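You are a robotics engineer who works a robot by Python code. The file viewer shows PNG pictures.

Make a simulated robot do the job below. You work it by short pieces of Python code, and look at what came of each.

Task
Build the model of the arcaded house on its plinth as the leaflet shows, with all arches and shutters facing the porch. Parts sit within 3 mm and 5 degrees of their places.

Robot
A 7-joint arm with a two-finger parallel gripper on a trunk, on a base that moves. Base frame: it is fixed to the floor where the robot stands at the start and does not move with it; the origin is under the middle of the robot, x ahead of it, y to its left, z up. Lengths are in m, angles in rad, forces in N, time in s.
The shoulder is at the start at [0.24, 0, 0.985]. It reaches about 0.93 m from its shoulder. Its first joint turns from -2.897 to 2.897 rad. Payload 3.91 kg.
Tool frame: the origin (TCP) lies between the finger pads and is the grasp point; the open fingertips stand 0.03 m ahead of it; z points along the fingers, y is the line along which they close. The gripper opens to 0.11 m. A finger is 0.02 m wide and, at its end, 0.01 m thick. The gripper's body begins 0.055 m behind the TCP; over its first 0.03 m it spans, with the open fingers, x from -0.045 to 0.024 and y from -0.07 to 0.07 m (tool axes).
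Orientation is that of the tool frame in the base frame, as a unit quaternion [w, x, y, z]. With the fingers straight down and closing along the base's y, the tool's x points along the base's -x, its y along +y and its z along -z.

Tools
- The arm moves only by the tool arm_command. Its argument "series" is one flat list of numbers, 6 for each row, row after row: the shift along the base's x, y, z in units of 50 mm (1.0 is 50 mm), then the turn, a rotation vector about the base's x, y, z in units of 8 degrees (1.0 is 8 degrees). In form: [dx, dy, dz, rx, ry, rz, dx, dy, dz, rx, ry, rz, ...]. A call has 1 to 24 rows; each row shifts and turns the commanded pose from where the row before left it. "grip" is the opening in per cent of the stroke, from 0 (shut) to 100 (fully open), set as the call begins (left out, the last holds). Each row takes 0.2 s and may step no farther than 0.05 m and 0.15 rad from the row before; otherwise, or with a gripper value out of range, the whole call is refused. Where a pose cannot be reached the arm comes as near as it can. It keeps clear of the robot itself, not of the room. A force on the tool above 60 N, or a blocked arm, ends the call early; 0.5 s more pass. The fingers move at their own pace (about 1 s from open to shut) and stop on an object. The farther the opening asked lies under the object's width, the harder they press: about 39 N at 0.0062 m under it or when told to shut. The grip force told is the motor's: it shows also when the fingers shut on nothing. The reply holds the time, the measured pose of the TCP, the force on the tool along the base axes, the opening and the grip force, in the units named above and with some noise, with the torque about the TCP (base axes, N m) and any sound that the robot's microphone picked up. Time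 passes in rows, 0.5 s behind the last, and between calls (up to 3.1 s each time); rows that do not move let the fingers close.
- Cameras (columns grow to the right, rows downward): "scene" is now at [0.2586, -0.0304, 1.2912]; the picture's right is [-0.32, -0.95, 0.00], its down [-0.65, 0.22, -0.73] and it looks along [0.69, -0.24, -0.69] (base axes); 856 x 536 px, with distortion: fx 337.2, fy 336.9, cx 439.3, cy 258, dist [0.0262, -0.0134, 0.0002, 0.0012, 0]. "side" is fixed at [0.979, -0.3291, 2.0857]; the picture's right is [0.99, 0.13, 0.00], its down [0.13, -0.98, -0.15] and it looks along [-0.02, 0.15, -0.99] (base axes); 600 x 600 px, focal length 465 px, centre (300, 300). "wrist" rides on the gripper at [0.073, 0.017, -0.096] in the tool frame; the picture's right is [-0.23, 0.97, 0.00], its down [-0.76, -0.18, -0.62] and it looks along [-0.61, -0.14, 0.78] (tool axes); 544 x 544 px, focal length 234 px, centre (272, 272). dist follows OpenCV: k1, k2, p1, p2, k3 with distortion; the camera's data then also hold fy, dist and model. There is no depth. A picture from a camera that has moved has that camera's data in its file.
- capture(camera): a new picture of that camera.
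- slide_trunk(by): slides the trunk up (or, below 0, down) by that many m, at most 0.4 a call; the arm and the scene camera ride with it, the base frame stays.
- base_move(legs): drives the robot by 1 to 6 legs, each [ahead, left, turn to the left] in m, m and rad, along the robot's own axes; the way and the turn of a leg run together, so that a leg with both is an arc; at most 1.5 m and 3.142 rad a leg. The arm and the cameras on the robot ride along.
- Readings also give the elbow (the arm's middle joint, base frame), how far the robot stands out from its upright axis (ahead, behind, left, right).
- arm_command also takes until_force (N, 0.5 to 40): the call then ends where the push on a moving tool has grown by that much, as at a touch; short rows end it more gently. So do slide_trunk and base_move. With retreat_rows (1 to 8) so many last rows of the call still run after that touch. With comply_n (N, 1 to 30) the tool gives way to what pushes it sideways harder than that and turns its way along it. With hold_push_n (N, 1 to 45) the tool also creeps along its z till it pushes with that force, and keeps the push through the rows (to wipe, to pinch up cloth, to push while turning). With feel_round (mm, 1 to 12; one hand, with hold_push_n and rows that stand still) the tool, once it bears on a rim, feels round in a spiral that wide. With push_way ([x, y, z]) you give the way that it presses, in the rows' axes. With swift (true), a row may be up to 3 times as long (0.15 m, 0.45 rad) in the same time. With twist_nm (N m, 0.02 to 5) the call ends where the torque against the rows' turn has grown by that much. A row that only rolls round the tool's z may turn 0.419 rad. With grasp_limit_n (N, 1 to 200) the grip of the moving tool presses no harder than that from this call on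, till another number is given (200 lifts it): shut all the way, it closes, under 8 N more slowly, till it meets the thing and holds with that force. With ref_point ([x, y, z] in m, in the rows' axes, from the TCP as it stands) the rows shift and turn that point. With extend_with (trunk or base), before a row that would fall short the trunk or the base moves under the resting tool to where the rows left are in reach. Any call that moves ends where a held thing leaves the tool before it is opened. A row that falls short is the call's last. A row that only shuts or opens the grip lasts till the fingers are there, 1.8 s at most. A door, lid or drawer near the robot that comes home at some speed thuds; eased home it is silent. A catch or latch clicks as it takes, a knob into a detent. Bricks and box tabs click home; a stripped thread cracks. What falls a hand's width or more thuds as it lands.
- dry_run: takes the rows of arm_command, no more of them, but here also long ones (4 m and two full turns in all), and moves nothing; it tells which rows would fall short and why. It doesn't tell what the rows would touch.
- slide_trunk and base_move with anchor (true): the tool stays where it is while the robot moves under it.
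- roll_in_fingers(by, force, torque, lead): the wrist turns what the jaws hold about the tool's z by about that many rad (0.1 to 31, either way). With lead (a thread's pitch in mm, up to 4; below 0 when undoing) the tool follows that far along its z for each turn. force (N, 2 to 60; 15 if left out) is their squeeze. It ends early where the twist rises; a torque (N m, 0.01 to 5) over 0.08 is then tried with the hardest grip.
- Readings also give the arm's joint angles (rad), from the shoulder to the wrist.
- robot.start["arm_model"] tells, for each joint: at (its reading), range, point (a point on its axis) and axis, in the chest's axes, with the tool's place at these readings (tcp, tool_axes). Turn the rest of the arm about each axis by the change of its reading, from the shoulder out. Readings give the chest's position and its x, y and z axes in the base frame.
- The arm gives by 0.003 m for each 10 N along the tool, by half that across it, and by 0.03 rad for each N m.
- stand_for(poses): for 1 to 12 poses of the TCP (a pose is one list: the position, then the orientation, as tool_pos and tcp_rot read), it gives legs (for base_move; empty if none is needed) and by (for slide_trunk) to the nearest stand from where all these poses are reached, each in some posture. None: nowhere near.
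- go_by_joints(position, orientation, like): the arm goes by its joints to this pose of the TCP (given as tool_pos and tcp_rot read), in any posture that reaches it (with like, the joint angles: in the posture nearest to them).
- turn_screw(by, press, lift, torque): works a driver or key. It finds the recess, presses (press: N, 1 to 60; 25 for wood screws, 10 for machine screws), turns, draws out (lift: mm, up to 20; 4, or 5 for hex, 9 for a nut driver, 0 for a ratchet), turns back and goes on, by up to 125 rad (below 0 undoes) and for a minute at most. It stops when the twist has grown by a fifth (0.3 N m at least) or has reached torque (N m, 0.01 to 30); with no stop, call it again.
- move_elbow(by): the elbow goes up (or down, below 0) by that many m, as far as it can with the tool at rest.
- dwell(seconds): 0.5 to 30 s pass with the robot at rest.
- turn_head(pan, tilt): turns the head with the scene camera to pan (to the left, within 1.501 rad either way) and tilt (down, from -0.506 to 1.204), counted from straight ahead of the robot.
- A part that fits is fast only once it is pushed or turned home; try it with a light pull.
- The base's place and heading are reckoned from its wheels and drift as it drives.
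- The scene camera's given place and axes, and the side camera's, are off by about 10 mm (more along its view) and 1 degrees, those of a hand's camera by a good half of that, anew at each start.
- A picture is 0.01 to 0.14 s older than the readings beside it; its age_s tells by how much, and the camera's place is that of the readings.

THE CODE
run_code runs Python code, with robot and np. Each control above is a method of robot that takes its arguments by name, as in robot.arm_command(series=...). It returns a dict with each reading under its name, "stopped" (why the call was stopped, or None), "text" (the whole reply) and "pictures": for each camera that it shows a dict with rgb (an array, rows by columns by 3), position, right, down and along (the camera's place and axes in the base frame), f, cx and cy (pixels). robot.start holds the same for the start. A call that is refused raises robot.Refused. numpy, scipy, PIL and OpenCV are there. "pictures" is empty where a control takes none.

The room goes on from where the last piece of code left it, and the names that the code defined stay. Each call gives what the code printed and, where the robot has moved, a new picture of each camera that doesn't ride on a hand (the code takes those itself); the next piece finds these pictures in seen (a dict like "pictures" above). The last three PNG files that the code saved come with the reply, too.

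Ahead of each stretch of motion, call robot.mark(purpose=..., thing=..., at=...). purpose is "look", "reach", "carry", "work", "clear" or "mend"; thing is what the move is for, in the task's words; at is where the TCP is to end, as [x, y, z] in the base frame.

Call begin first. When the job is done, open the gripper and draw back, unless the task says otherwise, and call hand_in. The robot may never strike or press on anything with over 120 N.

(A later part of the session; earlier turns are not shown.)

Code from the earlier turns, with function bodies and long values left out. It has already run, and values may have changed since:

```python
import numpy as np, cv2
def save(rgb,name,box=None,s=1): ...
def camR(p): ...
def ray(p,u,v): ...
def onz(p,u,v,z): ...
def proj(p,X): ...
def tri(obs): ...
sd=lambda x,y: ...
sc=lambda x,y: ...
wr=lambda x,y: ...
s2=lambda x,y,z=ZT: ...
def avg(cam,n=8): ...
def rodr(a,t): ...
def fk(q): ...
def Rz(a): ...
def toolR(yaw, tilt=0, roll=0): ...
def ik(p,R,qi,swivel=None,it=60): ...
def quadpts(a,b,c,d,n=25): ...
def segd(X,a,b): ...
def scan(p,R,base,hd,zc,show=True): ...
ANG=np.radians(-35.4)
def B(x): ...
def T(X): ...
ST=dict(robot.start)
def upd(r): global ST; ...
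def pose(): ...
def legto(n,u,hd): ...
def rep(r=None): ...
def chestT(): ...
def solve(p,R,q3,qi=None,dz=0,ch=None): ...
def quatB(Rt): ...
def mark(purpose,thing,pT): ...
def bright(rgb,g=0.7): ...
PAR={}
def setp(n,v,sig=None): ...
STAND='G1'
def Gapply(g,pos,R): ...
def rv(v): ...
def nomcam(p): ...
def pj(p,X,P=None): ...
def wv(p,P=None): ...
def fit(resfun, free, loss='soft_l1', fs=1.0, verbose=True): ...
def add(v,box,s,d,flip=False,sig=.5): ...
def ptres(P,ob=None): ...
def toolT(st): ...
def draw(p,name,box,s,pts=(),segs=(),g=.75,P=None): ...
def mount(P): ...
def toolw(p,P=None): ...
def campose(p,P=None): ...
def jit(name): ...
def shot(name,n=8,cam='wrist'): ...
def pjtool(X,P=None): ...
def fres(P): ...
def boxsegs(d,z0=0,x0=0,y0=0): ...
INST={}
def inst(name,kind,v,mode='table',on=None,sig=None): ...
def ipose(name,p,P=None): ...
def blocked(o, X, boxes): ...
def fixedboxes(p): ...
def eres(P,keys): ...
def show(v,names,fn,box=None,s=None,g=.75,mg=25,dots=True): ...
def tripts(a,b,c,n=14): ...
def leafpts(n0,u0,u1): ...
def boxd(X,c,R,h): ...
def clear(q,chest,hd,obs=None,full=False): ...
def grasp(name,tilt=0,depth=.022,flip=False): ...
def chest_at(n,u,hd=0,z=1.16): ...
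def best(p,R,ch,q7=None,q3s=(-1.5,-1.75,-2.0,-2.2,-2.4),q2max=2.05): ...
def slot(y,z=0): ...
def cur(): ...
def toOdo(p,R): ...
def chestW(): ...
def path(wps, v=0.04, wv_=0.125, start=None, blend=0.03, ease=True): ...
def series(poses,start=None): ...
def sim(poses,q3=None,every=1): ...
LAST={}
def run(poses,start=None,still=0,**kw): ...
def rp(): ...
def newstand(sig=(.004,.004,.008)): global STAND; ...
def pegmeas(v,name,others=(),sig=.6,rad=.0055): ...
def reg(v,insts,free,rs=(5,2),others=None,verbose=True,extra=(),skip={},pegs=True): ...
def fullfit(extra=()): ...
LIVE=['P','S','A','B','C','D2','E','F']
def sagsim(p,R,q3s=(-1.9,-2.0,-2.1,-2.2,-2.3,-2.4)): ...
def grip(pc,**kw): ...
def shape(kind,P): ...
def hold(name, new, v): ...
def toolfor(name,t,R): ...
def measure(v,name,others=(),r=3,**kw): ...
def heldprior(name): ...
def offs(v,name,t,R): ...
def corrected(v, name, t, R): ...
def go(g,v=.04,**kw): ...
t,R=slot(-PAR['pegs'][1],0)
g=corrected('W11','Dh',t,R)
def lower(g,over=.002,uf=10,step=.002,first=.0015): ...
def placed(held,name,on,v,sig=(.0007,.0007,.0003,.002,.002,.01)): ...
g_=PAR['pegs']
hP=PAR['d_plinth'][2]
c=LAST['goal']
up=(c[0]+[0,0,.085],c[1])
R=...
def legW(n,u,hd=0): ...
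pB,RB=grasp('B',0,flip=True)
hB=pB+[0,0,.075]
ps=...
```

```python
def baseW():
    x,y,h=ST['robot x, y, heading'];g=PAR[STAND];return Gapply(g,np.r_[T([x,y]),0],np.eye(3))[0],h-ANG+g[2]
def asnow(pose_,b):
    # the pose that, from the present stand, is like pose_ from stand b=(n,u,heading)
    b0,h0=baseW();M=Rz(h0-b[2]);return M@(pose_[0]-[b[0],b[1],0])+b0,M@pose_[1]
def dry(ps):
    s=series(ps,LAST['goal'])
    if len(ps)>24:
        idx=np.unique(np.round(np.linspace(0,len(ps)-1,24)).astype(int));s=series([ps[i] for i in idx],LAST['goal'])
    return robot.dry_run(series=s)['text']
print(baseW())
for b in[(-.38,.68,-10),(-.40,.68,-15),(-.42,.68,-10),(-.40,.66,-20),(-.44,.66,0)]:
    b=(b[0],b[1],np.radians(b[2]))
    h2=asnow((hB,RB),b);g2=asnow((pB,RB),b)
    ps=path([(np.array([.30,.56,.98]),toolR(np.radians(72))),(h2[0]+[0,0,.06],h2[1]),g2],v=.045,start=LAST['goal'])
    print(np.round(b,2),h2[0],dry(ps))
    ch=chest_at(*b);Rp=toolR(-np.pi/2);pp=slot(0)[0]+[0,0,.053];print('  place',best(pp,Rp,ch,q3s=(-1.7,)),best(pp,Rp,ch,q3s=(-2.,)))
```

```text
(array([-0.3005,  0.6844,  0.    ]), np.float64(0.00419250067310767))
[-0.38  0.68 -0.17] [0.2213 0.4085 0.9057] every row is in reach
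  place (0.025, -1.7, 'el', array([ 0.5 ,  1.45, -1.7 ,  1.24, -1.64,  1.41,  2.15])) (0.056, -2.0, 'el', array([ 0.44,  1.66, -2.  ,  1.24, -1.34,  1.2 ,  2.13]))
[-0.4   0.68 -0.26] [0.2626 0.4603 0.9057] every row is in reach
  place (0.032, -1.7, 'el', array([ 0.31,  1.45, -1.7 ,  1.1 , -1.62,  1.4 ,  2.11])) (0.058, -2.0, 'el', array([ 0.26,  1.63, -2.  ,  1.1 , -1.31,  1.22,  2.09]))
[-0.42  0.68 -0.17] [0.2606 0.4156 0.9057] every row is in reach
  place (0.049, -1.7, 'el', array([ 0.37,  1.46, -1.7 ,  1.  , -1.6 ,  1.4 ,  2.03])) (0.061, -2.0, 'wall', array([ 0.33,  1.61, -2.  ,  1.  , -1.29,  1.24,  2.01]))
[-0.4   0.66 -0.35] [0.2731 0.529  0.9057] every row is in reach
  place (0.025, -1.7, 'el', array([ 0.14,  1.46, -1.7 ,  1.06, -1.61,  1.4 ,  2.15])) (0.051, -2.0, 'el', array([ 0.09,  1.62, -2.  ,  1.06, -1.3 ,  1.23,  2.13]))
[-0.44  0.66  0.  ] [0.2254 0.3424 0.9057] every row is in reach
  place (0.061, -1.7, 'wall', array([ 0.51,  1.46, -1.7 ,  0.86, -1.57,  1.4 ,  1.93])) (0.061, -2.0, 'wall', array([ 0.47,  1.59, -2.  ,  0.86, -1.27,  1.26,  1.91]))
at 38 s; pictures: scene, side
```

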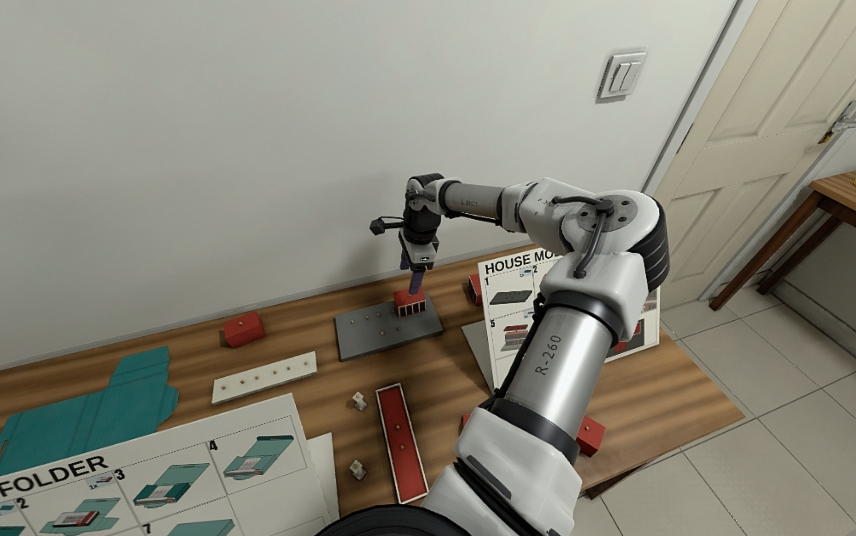

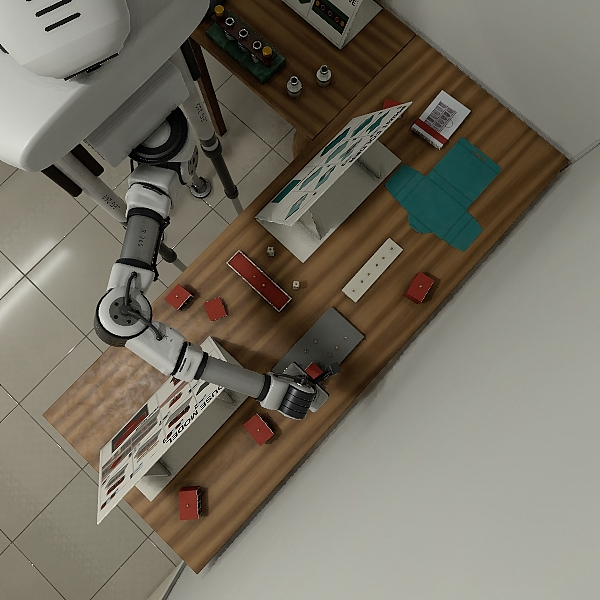

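```python
def ride(b,n=6):
    b0,h0=baseW();c,hd=chestW();q=np.array(ST['joint angles']);out=[]
    for s in np.linspace(0,1,n+1):
        bb=b0[:2]*(1-s)+np.array(b[:2])*s;out.append(clear(q,*chest_at(bb[0],bb[1],h0*(1-s)+b[2]*s,c[2]))[:2])
    return out
b=(-.425,.684,0.004)
print(ride(b))
h2=asnow((hB,RB),b);g2=asnow((pB,RB),b)
ps=path([(np.array([.33,.55,.98]),toolR(np.radians(60))),(h2[0]+[0,0,.03],h2[1]),g2],v=.045,start=LAST['goal'])
txt=dry(ps);print(txt)
if txt.startswith('every') and min(x[0] for x in ride(b))>.025:
    r=upd(robot.base_move(legs=[legW(*b)]));newstand();LAST['goal']=cur();rp()
    ps=path([(np.array([.21,.545,.975]),toolR(np.radians(62))),(np.array([.10,.40,.95]),toolR(np.radians(42))),(hB,RB)],v=.045)
    sim(ps,q3=-1.8);print(dry(ps))
```

```text
[(0.06, 'wall'), (0.046, 'body'), (0.034, 'body'), (0.03, 'body'), (0.03, 'body'), (0.03, 'body'), (0.029, 'body')]
every row is in reach
t 39.9 stop None TCP [0.351  0.5374 0.9287] F [-0.6 -1.2  0. ] Tq [ 0.   -0.02  0.03] w 0.068 0.0
   err mm [0. 0. 0.] deg [0. 0. 0.]
   q [1.042, 1.859, -1.969, 1.546, -1.038, 1.117, -1.258] chest [-0.284  0.68   1.16 ] 0.1 clear (0.024, 'body', array([0.021, 0.396, 1.249]))
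0 [0.34  0.538 0.932] [ 1.11  1.73 -1.8   1.6  -1.24  1.25 -1.12]  (0.028, 'body', array([0.005, 0.377, 1.21 ]))
1 [0.31  0.54  0.942] [ 1.17  1.79 -1.8   1.73 -1.26  1.23 -0.95]  (0.029, 'body', array([-0.016,  0.368,  1.23 ]))
2 [0.277 0.541 0.953] [ 1.24  1.86 -1.8   1.87 -1.27  1.21 -0.76]  (0.03, 'body', array([-0.038,  0.364,  1.255]))
3 [0.243 0.543 0.964] [ 1.29  1.94 -1.8   2.   -1.27  1.18 -0.59]  (0.049, 'body', array([-0.058,  0.365,  1.284]))
4 [0.211 0.537 0.972] [ 1.36  2.02 -1.8   2.1  -1.26  1.16 -0.47]  (0.063, 'fing', array([-0.082,  0.367,  1.309]))
5 [0.182 0.509 0.969] [ 1.47  2.03 -1.8   2.15 -1.28  1.14 -0.43]  (0.056, 'fing', array([-0.116,  0.36 ,  1.314]))
6 [0.155 0.473 0.963] [ 1.59  2.02 -1.8   2.17 -1.31  1.15 -0.43]  (0.061, 'fing', array([-0.155,  0.352,  1.308]))
7 [0.128 0.438 0.956] [ 1.7   1.99 -1.8   2.18 -1.34  1.16 -0.45]  (0.084, 'fing', array([-0.194,  0.347,  1.299]))
8 [0.105 0.401 0.948] [ 1.8   1.94 -1.8   2.16 -1.38  1.19 -0.47]  (0.102, 'fing', array([-0.228,  0.343,  1.281]))
9 [0.093 0.363 0.931] [ 1.86  1.84 -1.8   2.09 -1.45  1.24 -0.51]  (0.106, 'fing', array([-0.25 ,  0.336,  1.247]))
10 [0.087 0.328 0.912] [ 1.89  1.74 -1.8   2.01 -1.51  1.29 -0.55]  (0.104, 'fing', array([-0.262,  0.332,  1.214]))
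11 [0.084 0.316 0.906] [ 1.9   1.71 -1.8   1.97 -1.53  1.3  -0.57]  (0.103, 'fing', array([-0.265,  0.331,  1.204]))
every row is in reach
at 40 s; pictures: scene, side
```

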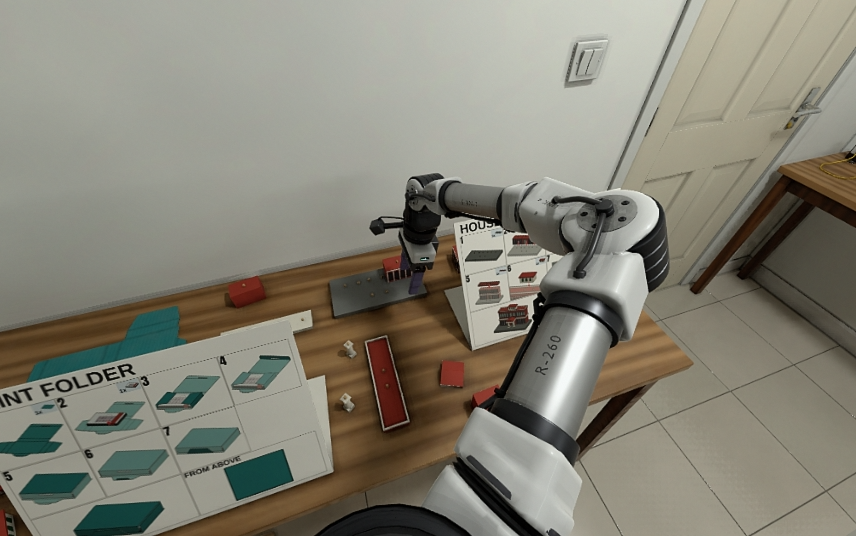

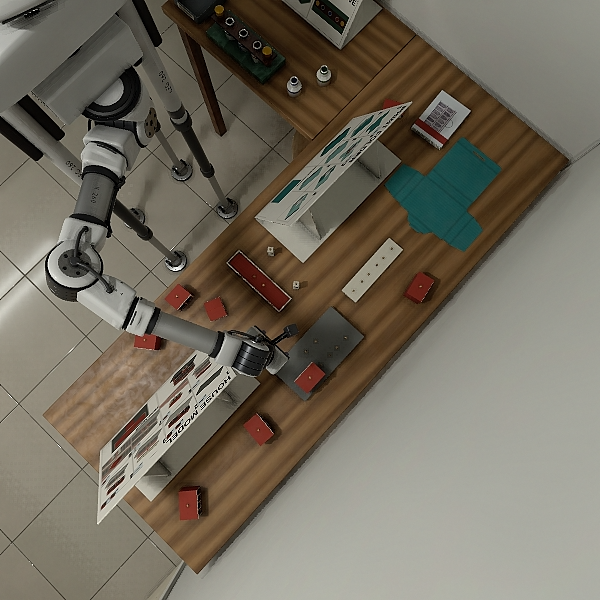

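```python
def regstand(v,insts,rs=(8,4,2)):
    c0_=toOdo(*LAST['goal']);reg(v,insts,[STAND,'J'+v],others=LIVE,rs=rs);LAST['goal']=Gapply(PAR[STAND],*c0_)
shot('W15');regstand('W15',['P','Dp'])
ps=path([(np.array([.22,.56,.975]),toolR(np.radians(62))),(np.array([.10,.40,.95]),toolR(np.radians(42))),(hB,RB)],v=.045,start=LAST['goal'])
run(ps,start=LAST['goal'])
shot('W16');reg('W16',['B'],['oB'],others=LIVE,rs=(5,2),skip={'B':('xF',)})
show('W16',['B'],'a.png',(0,0,544,400),2.4);show('W15',['P','Dp'],'b.png',(0,0,544,400),2.4)
```

```text
P n 56 med 0.28;  Dp n 117 med 0.45;
   G4 [-0.0004 -0.0062 -0.0123] [0.0005 0.0005 0.0023]
   JW15 [-0.     -0.      0.0001  0.0011  0.001  -0.0001] [0.0004 0.0004 0.0003 0.0014 0.0013 0.0015]
t 43.0 stop None TCP [0.0841 0.3163 0.906 ] F [-0.3 -0.2 -0.6] Tq [ 0.01 -0.03  0.01] w 0.068 0.0
   err mm [-0.3  0.6  0.3] deg [0.25 0.04 0.22]
   q [1.868, 1.808, -1.871, 1.972, -1.457, 1.206, -0.59] chest [-0.284  0.681  1.16 ] 0.0 clear (0.103, 'fing', array([-0.254,  0.334,  1.235]))
    ["joints allow a turn about the tool's z of: [3.316, -2.269]"]
  B n 90 med 0.06;
   oB [0.0808 0.3185 2.2015] [0.0001 0.0001 0.0056]
a.png box (0, 0, 544, 400) s 2.4
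b.png box (0, 0, 544, 400) s 2.4
at 43 s; pictures: scene, side, a.png, b.png
```

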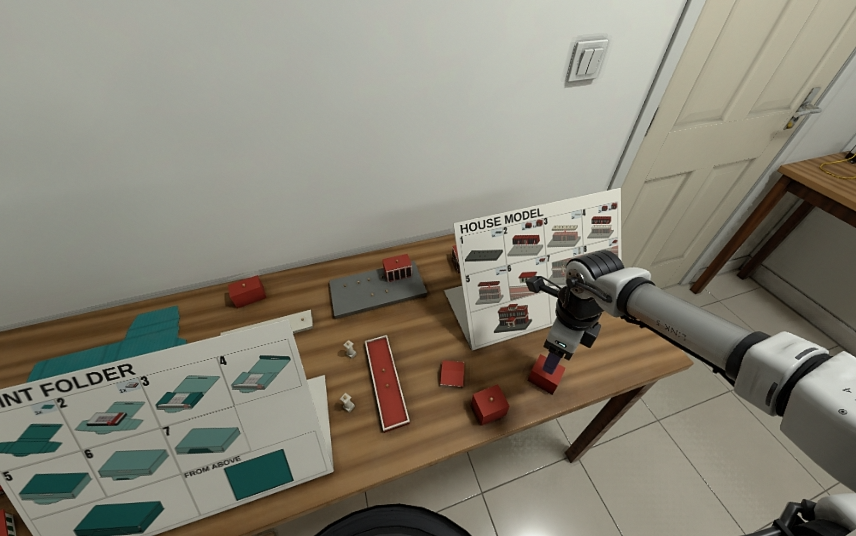

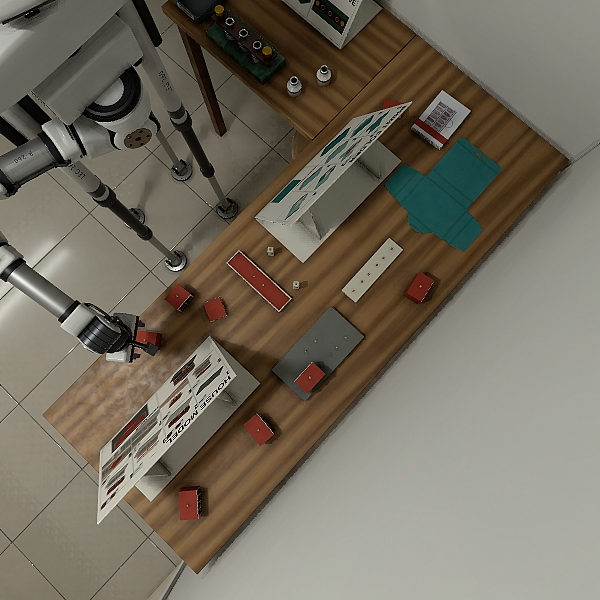

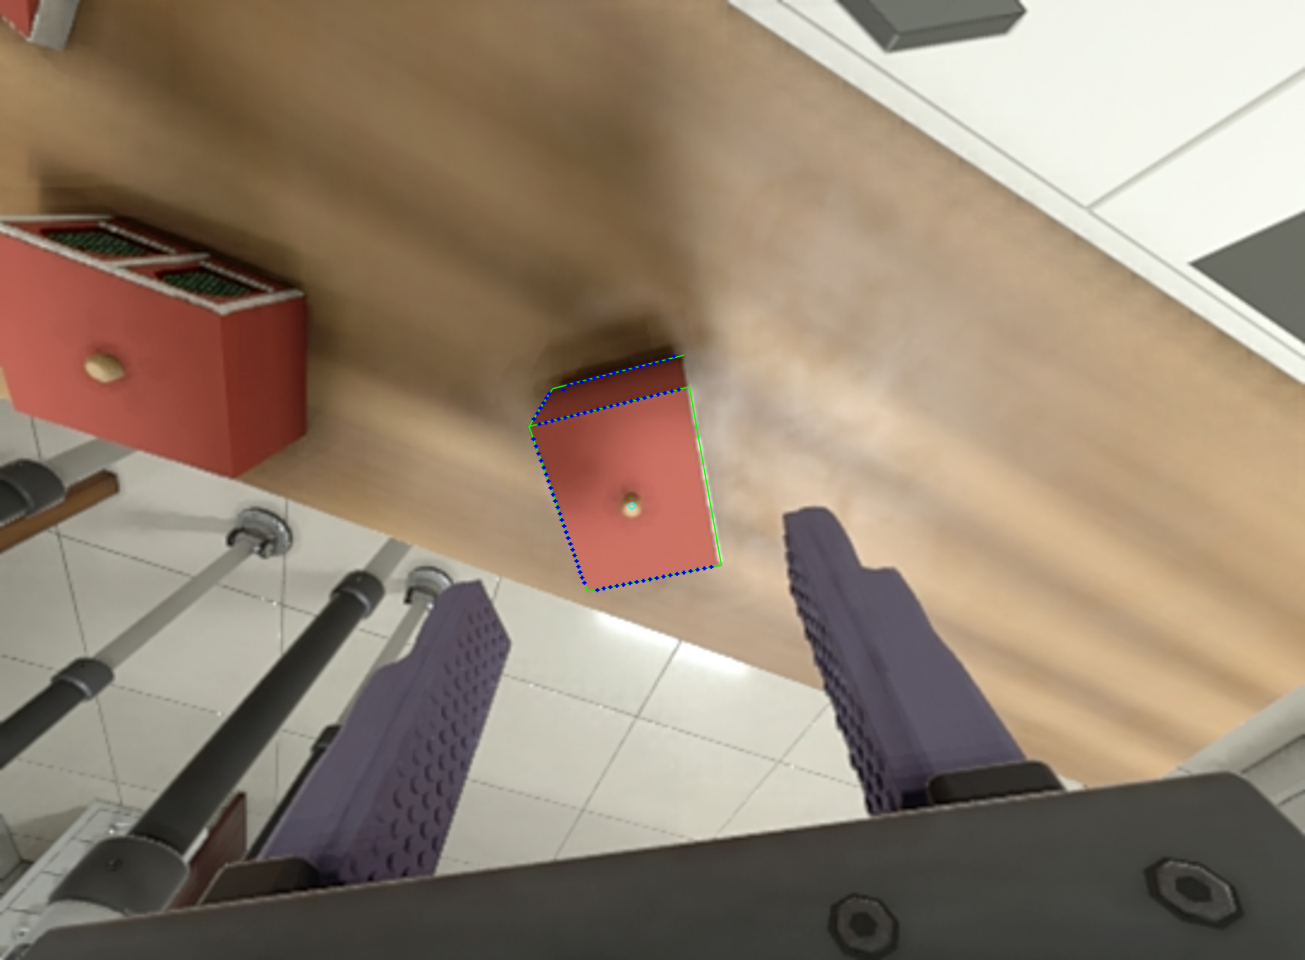

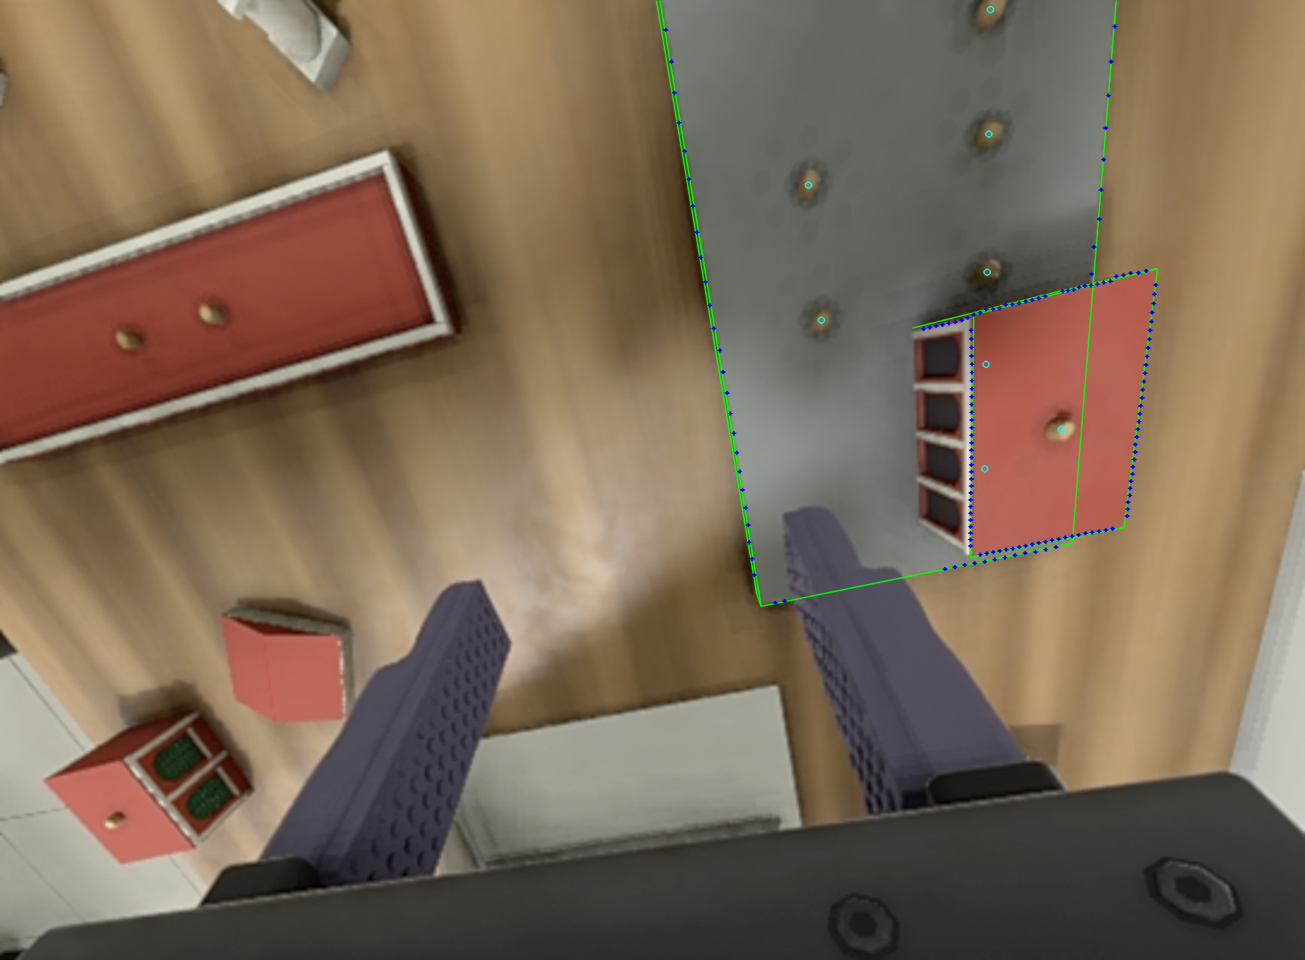

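```python
NV=[16]
def ws():
    NV[0]+=1;v='W%d'%NV[0];shot(v);return v
def okfit(v,name,nmin=45,mmax=.5):
    e=eres(PAR,[(v,name)]);return len(e)>=nmin and np.median(np.abs(e))<mmax
pB,RB=grasp('B',0,flip=True)
mark('reach','the door block',pB)
go((pB+[0,0,.036],RB),v=.04)
v=ws();reg(v,['B'],['oB'],others=LIVE,rs=(3,2),skip={'B':('xF',)})
if okfit(v,'B'):
    pB,RB=grasp('B',0,flip=True);go((pB,RB),v=.035)
    if abs(ST['force'][2])<4:
        grip(0);v=ws();hold('B','Bh',v);heldprior('Bh');reg(v,['Bh'],['oBh'],others=LIVE,rs=(4,2));vB=v
show(v,[k for k in('B','Bh') if k in LIVE],'a.png',mg=40)
```

```text
t 44.2 stop None TCP [0.0798 0.3188 0.8663] F [ 0.5 -0.2 -0.2] Tq [-0.   -0.01 -0.05] w 0.068 0.1
   err mm [-1.   0.4 -0.4] deg [0.25 0.04 0.27]
   q [1.859, 1.752, -1.934, 1.97, -1.534, 1.168, -0.567] chest [-0.284  0.681  1.16 ] 0.0 clear (0.088, 'fing', array([-0.253,  0.33 ,  1.212]))
    ["joints allow a turn about the tool's z of: [3.491, -2.443]"]
  B n 112 med 0.17;
   oB [0.0815 0.3174 2.2006] [0.0001 0.0001 0.0045]
t 45.2 stop None TCP [0.0817 0.3188 0.8309] F [ 0.1 -0.2  0.2] Tq [0.02 0.01 0.01] w 0.068 0.1
   err mm [0.1 1.4 0.2] deg [0.25 0.04 0.33]
   q [1.833, 1.7, -1.998, 1.936, -1.597, 1.126, -0.557] chest [-0.284  0.681  1.16 ] 0.0 clear (0.071, 'fing', array([-0.246,  0.326,  1.192]))
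    ["joints allow a turn about the tool's z of: [3.491, -2.443]"]
t 46.6 stop None TCP [0.0818 0.3188 0.831 ] F [0.4 0.1 0. ] Tq [0.04 0.04 0.  ] w 0.0448 38.9
   err mm [0.3 1.3 0.3] deg [0.09 0.07 0.21]
   q [1.833, 1.7, -1.998, 1.936, -1.597, 1.126, -0.552] chest [-0.284  0.681  1.16 ] 0.0 clear (0.071, 'fing', array([-0.246,  0.326,  1.192]))
    ['mean force: [0.0, 0.01, -0.03]', "joints allow a turn about the tool's z of: [3.491, -2.443]"]
pad prior [ 0.     -0.002   0.0037]
  Bh n 117 med 0.15;
   oBh [ 0.0001 -0.0001 -0.0524 -0.0015 -0.0038  0.0021] [0.0002 0.0002 0.0002 0.0025 0.0046 0.003 ]
a.png box (154, 130, 359, 353) s 5
at 47 s; pictures: scene, side, a.png
```

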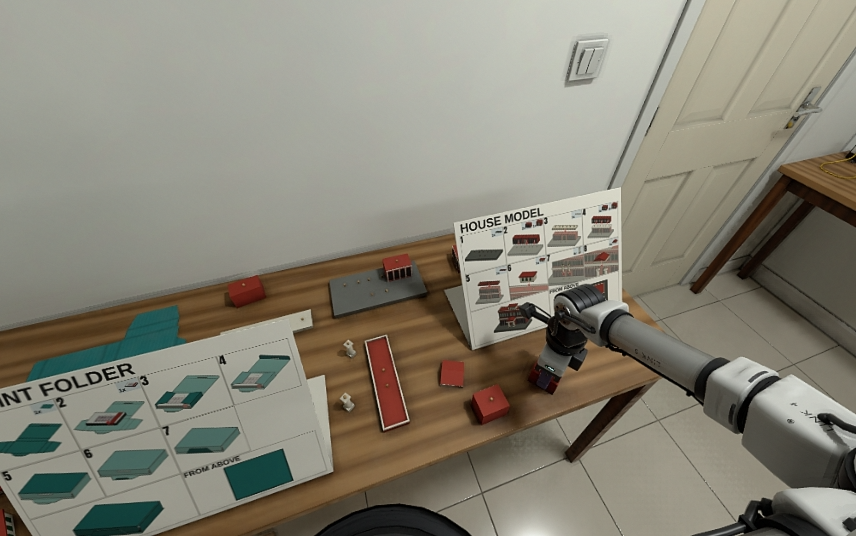

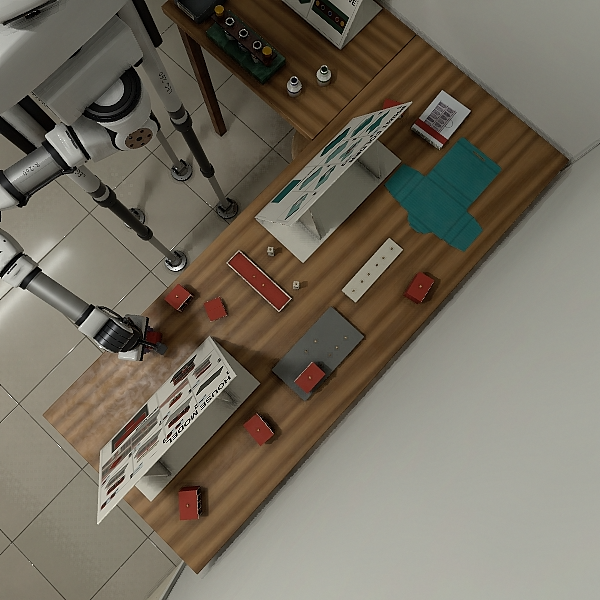

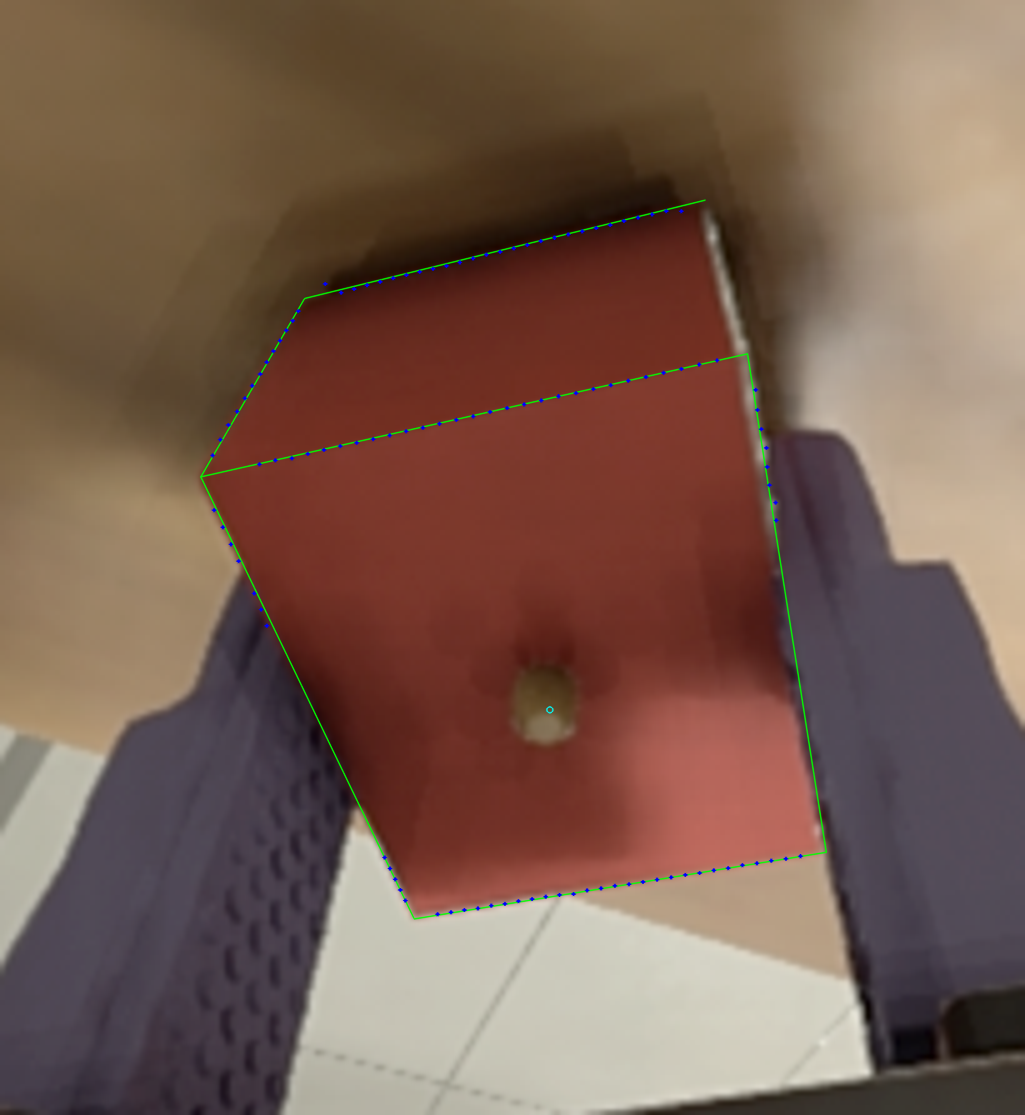

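```python
for k,L in(('d_wing',.070),('d_uwing',.070),('d_mid',.056),('d_umid',.056)): PAR[k]=np.array([.046,L,.045])
reg(vB,['Bh'],['oBh'],others=LIVE,rs=(2,),skip={'Bh':('xF',)})
t,R=slot(.008,.016);pH,RH=toolfor('Bh',t,R)
p0,R0_=LAST['goal']
ps=path([(p0+[0,0,.07],R0_),(np.array([.115,.47,.94]),toolR(np.radians(2))),(np.array([.25,.59,.945]),toolR(np.radians(-42))),(np.array([.44,.62,.925]),RH),(pH+[0,0,.025],RH),(pH,RH)],v=.045,start=LAST['goal'])
sim(ps,q3=-1.75);txt=dry(ps);print(txt)
```

```text
Bh n 108 med 0.07;
   oBh [ 0.0004  0.0001 -0.0529  0.0012 -0.0006  0.0057] [0.0002 0.0002 0.0002 0.0025 0.0047 0.0032]
0 [0.082 0.317 0.845] [ 1.93  1.41 -1.75  1.95 -1.79  1.47 -0.59]  (0.076, 'fing', array([-0.277,  0.338,  1.095]))
1 [0.082 0.319 0.881] [ 1.92  1.55 -1.75  1.98 -1.66  1.42 -0.56]  (0.094, 'fing', array([-0.275,  0.331,  1.145]))
2 [0.086 0.337 0.905] [ 1.91  1.64 -1.75  2.03 -1.58  1.38 -0.43]  (0.103, 'cam', array([-0.269,  0.33 ,  1.18 ]))
3 [0.093 0.368 0.914] [ 1.88  1.68 -1.75  2.1  -1.56  1.36 -0.22]  (0.1, 'cam', array([-0.259,  0.329,  1.194]))
4 [0.099 0.399 0.922] [ 1.84  1.73 -1.75  2.16 -1.54  1.34 -0.01]  (0.098, 'cam', array([-0.245,  0.328,  1.21 ]))
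5 [0.106 0.43  0.93 ] [ 1.79  1.78 -1.75  2.22 -1.51  1.3   0.21]  (0.098, 'cam', array([-0.228,  0.329,  1.227]))
6 [0.115 0.461 0.937] [ 1.74  1.83 -1.75  2.26 -1.48  1.27  0.42]  (0.098, 'cam', array([-0.207,  0.33 ,  1.245]))
7 [0.131 0.484 0.941] [ 1.66  1.85 -1.75  2.26 -1.46  1.26  0.61]  (0.089, 'cam', array([-0.179,  0.331,  1.252]))
8 [0.152 0.503 0.941] [ 1.57  1.84 -1.75  2.23 -1.46  1.26  0.79]  (0.077, 'cam', array([-0.149,  0.333,  1.251]))
9 [0.174 0.522 0.942] [ 1.49  1.84 -1.75  2.19 -1.45  1.27  0.97]  (0.067, 'cam', array([-0.119,  0.337,  1.249]))
10 [0.195 0.541 0.943] [ 1.4   1.83 -1.75  2.15 -1.44  1.28  1.13]  (0.06, 'cam', array([-0.09 ,  0.343,  1.246]))
11 [0.217 0.56  0.944] [ 1.32  1.82 -1.75  2.1  -1.44  1.29  1.29]  (0.057, 'cam', array([-0.062,  0.351,  1.243]))
12 [0.238 0.579 0.944] [ 1.24  1.81 -1.75  2.05 -1.43  1.3   1.44]  (0.059, 'cam', array([-0.036,  0.361,  1.24 ]))
13 [0.263 0.591 0.944] [ 1.16  1.79 -1.75  1.98 -1.43  1.32  1.56]  (0.058, 'cam', array([-0.012,  0.371,  1.232]))
14 [0.29  0.596 0.941] [ 1.1   1.76 -1.75  1.88 -1.44  1.34  1.66]  (0.054, 'cam', array([0.009, 0.381, 1.222]))
15 [0.317 0.601 0.938] [ 1.03  1.74 -1.75  1.78 -1.44  1.36  1.76]  (0.054, 'cam', array([0.029, 0.393, 1.213]))
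16 [0.345 0.605 0.935] [ 0.96  1.71 -1.75  1.68 -1.45  1.38  1.84]  (0.057, 'cam', array([0.048, 0.407, 1.204]))
17 [0.372 0.609 0.932] [ 0.9   1.69 -1.75  1.56 -1.45  1.39  1.92]  (0.063, 'cam', array([0.067, 0.423, 1.196]))
18 [0.399 0.614 0.929] [ 0.82  1.67 -1.75  1.44 -1.45  1.41  2.  ]  (0.073, 'cam', array([0.086, 0.442, 1.189]))
19 [0.427 0.618 0.925] [ 0.75  1.65 -1.75  1.31 -1.45  1.42  2.06]  (0.086, 'cam', array([0.104, 0.463, 1.181]))
20 [0.455 0.617 0.907] [ 0.66  1.6  -1.75  1.14 -1.47  1.42  2.05]  (0.08, 'wall', array([0.121, 0.487, 1.163]))
21 [0.472 0.614 0.876] [ 0.6   1.53 -1.75  1.01 -1.51  1.4   1.99]  (0.062, 'wall', array([0.132, 0.506, 1.14 ]))
22 [0.474 0.614 0.863] [ 0.59  1.51 -1.75  0.99 -1.52  1.39  1.98]  (0.061, 'wall', array([0.134, 0.51 , 1.132]))
every row is in reach
at 47 s; pictures: scene, side
```

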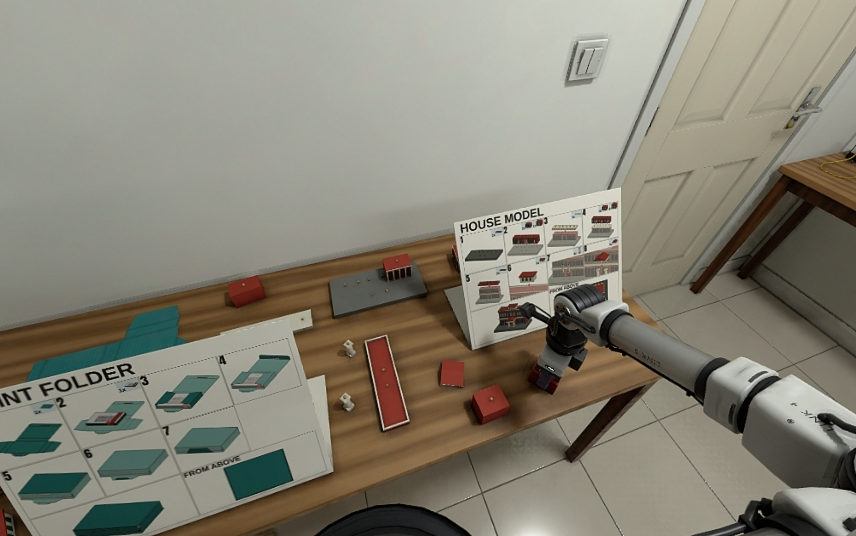

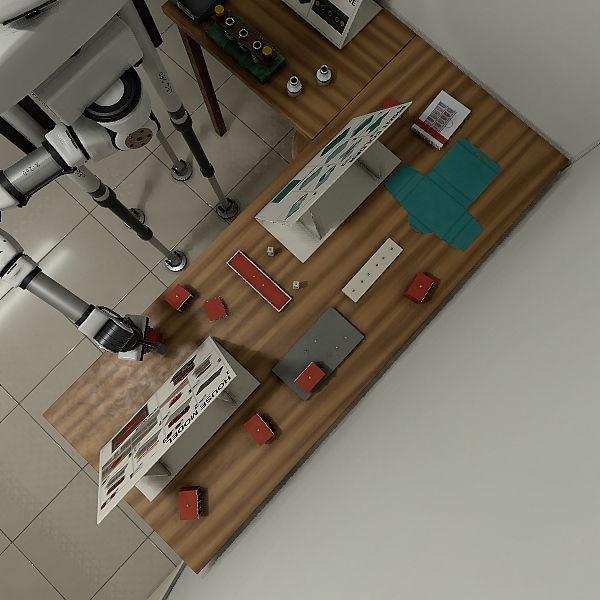

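```python
mark('carry','the door block',toolfor('Bh',*slot(0,0))[0])
run(ps,start=LAST['goal'])
v=ws();SK={'Bh':('xF',),'Dp':('xF',)}
c0_=toOdo(*LAST['goal'])
reg(v,['P','Dp','Bh'],[STAND,'J'+v,'oBh'],others=LIVE,rs=(8,4,2),skip=SK,extra=[(vB,'Bh')]);LAST['goal']=Gapply(PAR[STAND],*c0_)
offs(v,'Bh',*slot(0,0));show(v,['P','Dp','Bh'],'a.png',(0,0,544,400),2.4)
save(bright(shot('C20',cam='scene')['rgb']),'b.png',(320,200,450,330),8)
```

```text
t 51.7 stop None TCP [0.4743 0.6151 0.8626] F [ 0.2 -0.5 -0.7] Tq [-0.01 -0.01 -0.03] w 0.0448 38.8
   err mm [ 0.2  1.2 -0.4] deg [ 0.02 -0.02  0.11]
   q [0.555, 1.621, -1.974, 0.984, -1.295, 1.267, 1.955] chest [-0.284  0.681  1.162] 0.0 clear (0.06, 'wall', array([0.14 , 0.519, 1.166]))
    ["joints allow a turn about the tool's z of: [1.047, -4.887]"]
  P n 43 med 0.24;  Dp n 58 med 0.27;  Bh n 83 med 0.09;
   G4 [-0.0008 -0.0079 -0.0148] [0.0004 0.0004 0.0021]
   JW19 [-0.     -0.      0.0001  0.0017  0.0004 -0.0002] [0.0004 0.0004 0.0002 0.0011 0.0014 0.0015]
   oBh [ 0.0004  0.     -0.0529  0.0017 -0.001   0.0065] [0.0002 0.0002 0.0002 0.0022 0.0041 0.0027]
to go mm [  0.15  -7.47 -15.65] deg [-0.14  0.03 -0.01]
a.png box (0, 0, 544, 400) s 2.4
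at 52 s; pictures: scene, side, a.png, b.png
```

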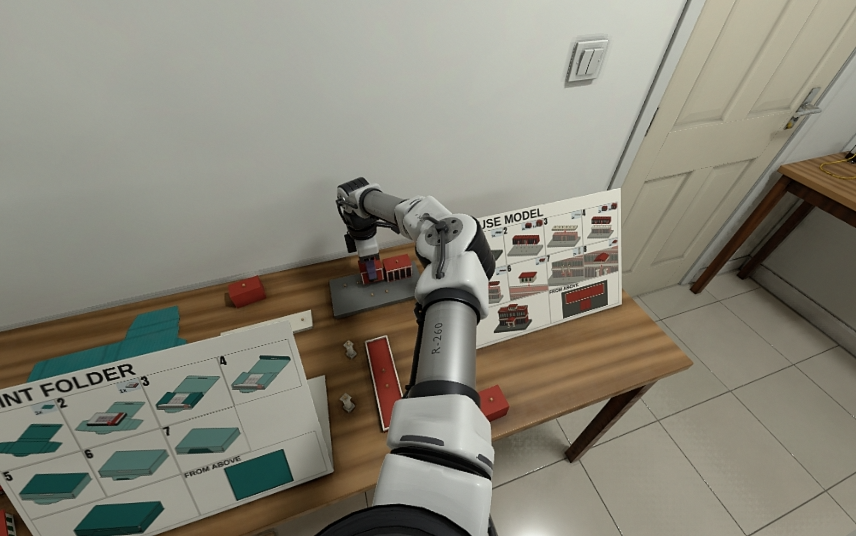

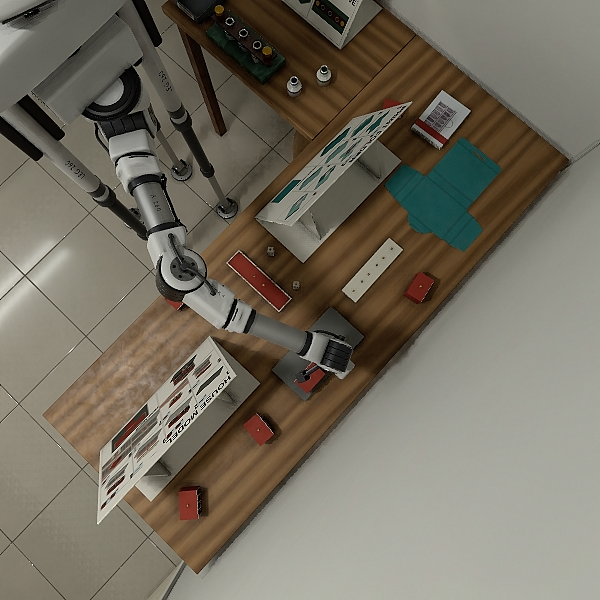

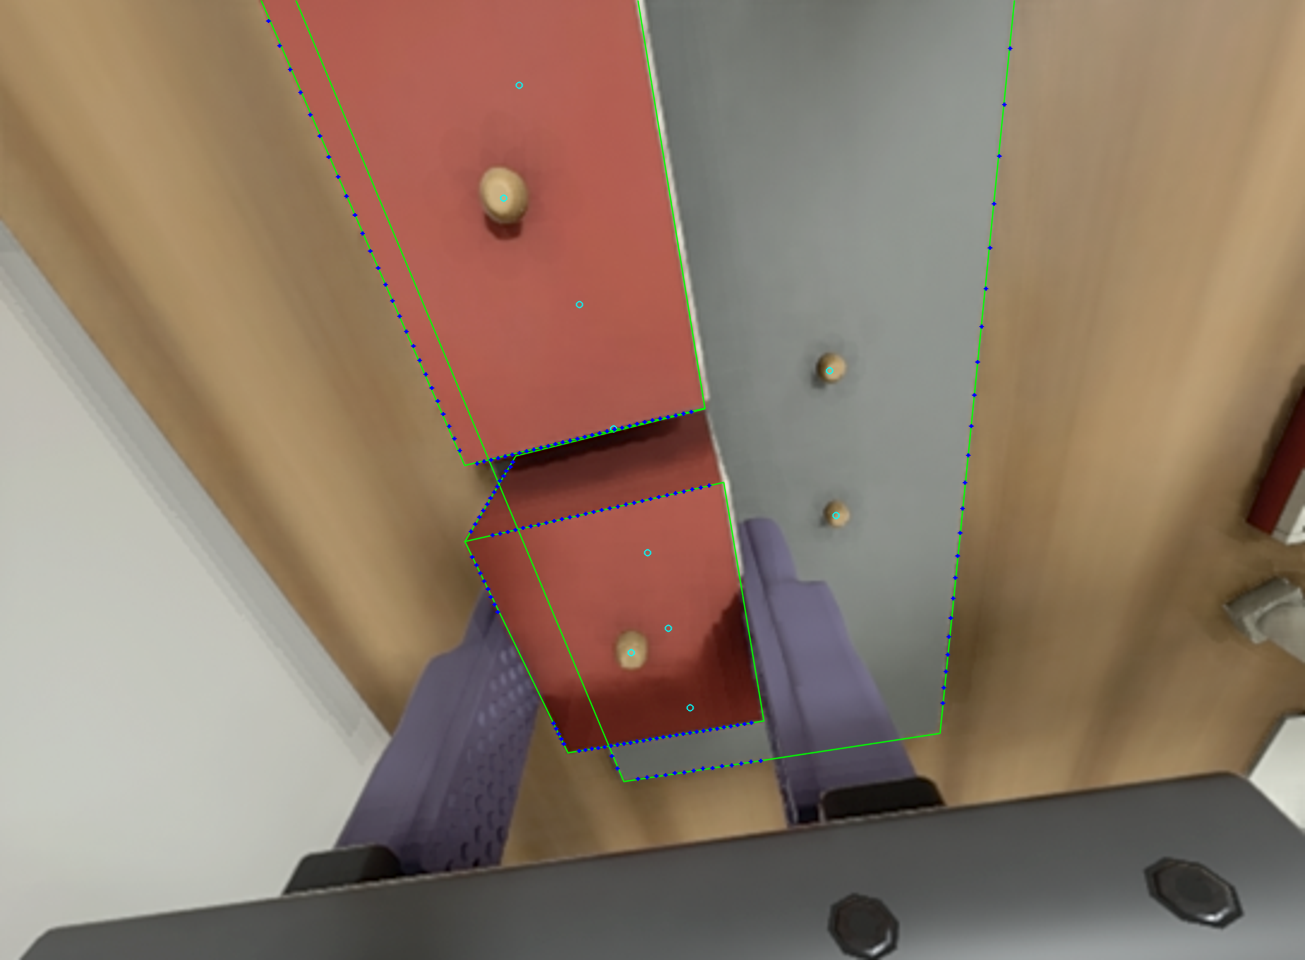

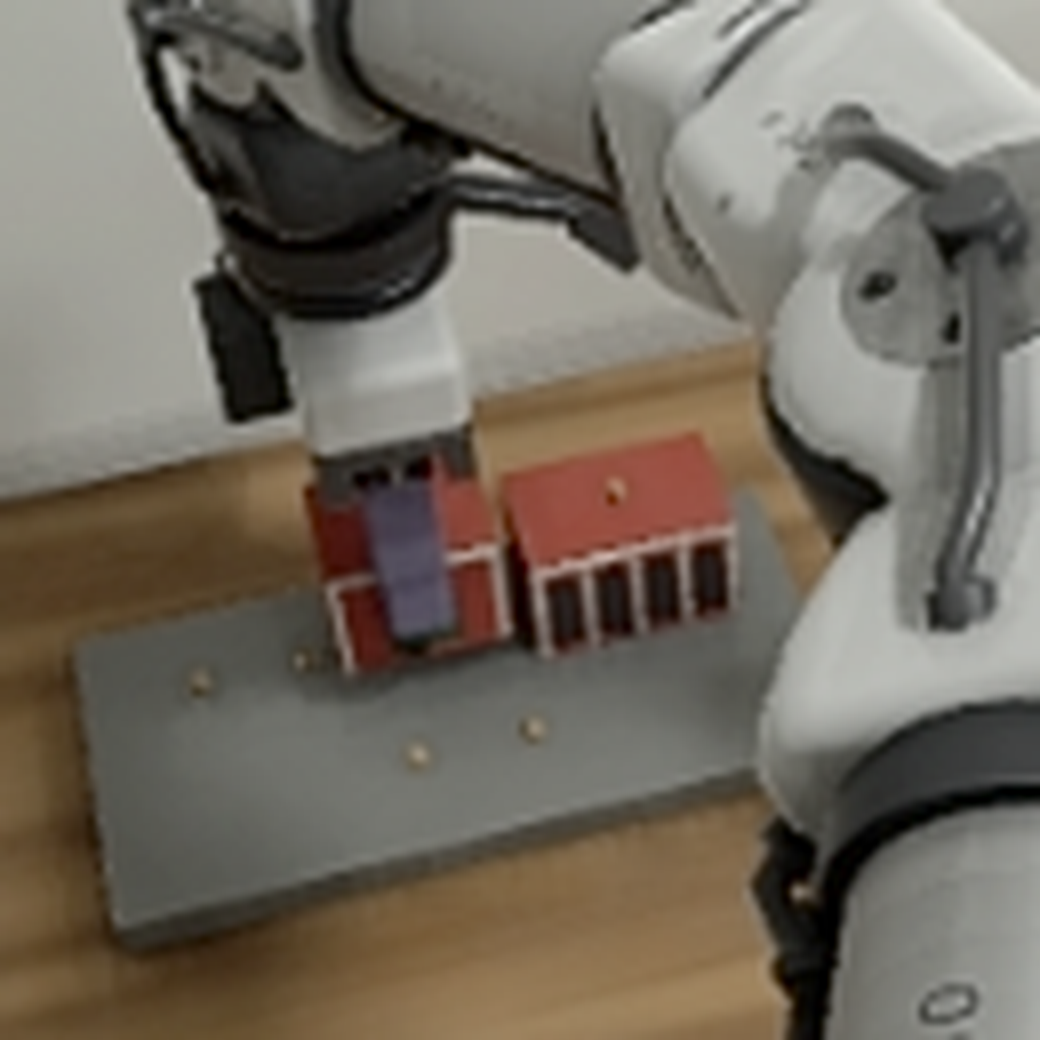

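```python
def look(insts,held,vh,rs=(3,2),free=()):
    v=ws();reg(v,insts+[held],['J'+v,'o'+held]+list(free),others=LIVE,rs=rs,skip=SK,extra=[(x,held) for x in vh]);return v
vh=[vB,v]
go(corrected(v,'Bh',*slot(.0004,.0095)),v=.008)
v=look(['P','Dp'],'Bh',vh);vh.append(v)
d,r_,_=offs(v,'Bh',*slot(0,0))
if np.abs(d[:2]).max()<.002:
    r=lower(corrected(v,'Bh',*slot(0,0)),over=.003)
    v=look(['P','Dp'],'Bh',[]);offs(v,'Bh',*slot(0,0))
show(v,['P','Dp','Bh'],'a.png',(0,0,544,400),2.4)
```

```text
to go mm [ 0.15 -7.07 -6.15] deg [-0.14  0.03 -0.01]
t 52.8 stop None TCP [0.4733 0.6064 0.8572] F [-0.1 -0.1  0.2] Tq [ 0.02  0.04 -0.01] w 0.0448 38.8
   err mm [-0.6  1.3  0.3] deg [ 0.26 -0.1   0.11]
   q [0.567, 1.613, -1.979, 0.981, -1.299, 1.258, 1.941] chest [-0.284  0.681  1.162] -0.1 clear (0.062, 'wall', array([0.137, 0.514, 1.163]))
    ["joints allow a turn about the tool's z of: [1.047, -4.887]"]
  P n 29 med 0.33;  Dp n 31 med 0.42;  Bh n 74 med 0.08;
   JW20 [-0.0004 -0.0007 -0.0003  0.0008  0.0004  0.0007] [0.0001 0.0002 0.0002 0.0014 0.0014 0.0011]
   oBh [ 0.0004  0.     -0.0529  0.0019 -0.0009  0.0068] [0.0002 0.0002 0.0002 0.002  0.0037 0.0023]
to go mm [ 1.17  0.02 -9.83] deg [-0.21  0.07 -0.07]
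to go mm [ 1.17  0.02 -9.83] deg [-0.21  0.07 -0.07]
t 54.5 stop None TCP [0.4747 0.6055 0.847 ] F [-1.  -0.8  5.6] Tq [ 0.07 -0.05  0.02] w 0.0448 39.2
   err mm [-0.5  0.2  2.9] deg [ 0.11 -0.11  0.03]
   q [0.552, 1.595, -1.986, 0.956, -1.306, 1.25, 1.936] chest [-0.285  0.681  1.162] -0.2 clear (0.061, 'wall', array([0.138, 0.518, 1.156]))
    ["joints allow a turn about the tool's z of: [1.047, -4.887]"]
  P n 31 med 0.64;  Dp n 60 med 0.4;  Bh n 72 med 0.04;
   JW21 [-0.0004 -0.0001 -0.0001  0.0015  0.0005  0.0016] [0.0001 0.0001 0.0002 0.0014 0.0014 0.0011]
   oBh [ 0.0004 -0.0001 -0.0528  0.0006 -0.002   0.0057] [0.0002 0.0003 0.0003 0.0035 0.0049 0.0031]
to go mm [-0.13  0.79  0.09] deg [0.19 0.07 0.1 ]
a.png box (0, 0, 544, 400) s 2.4
at 55 s; pictures: scene, side, a.png
```

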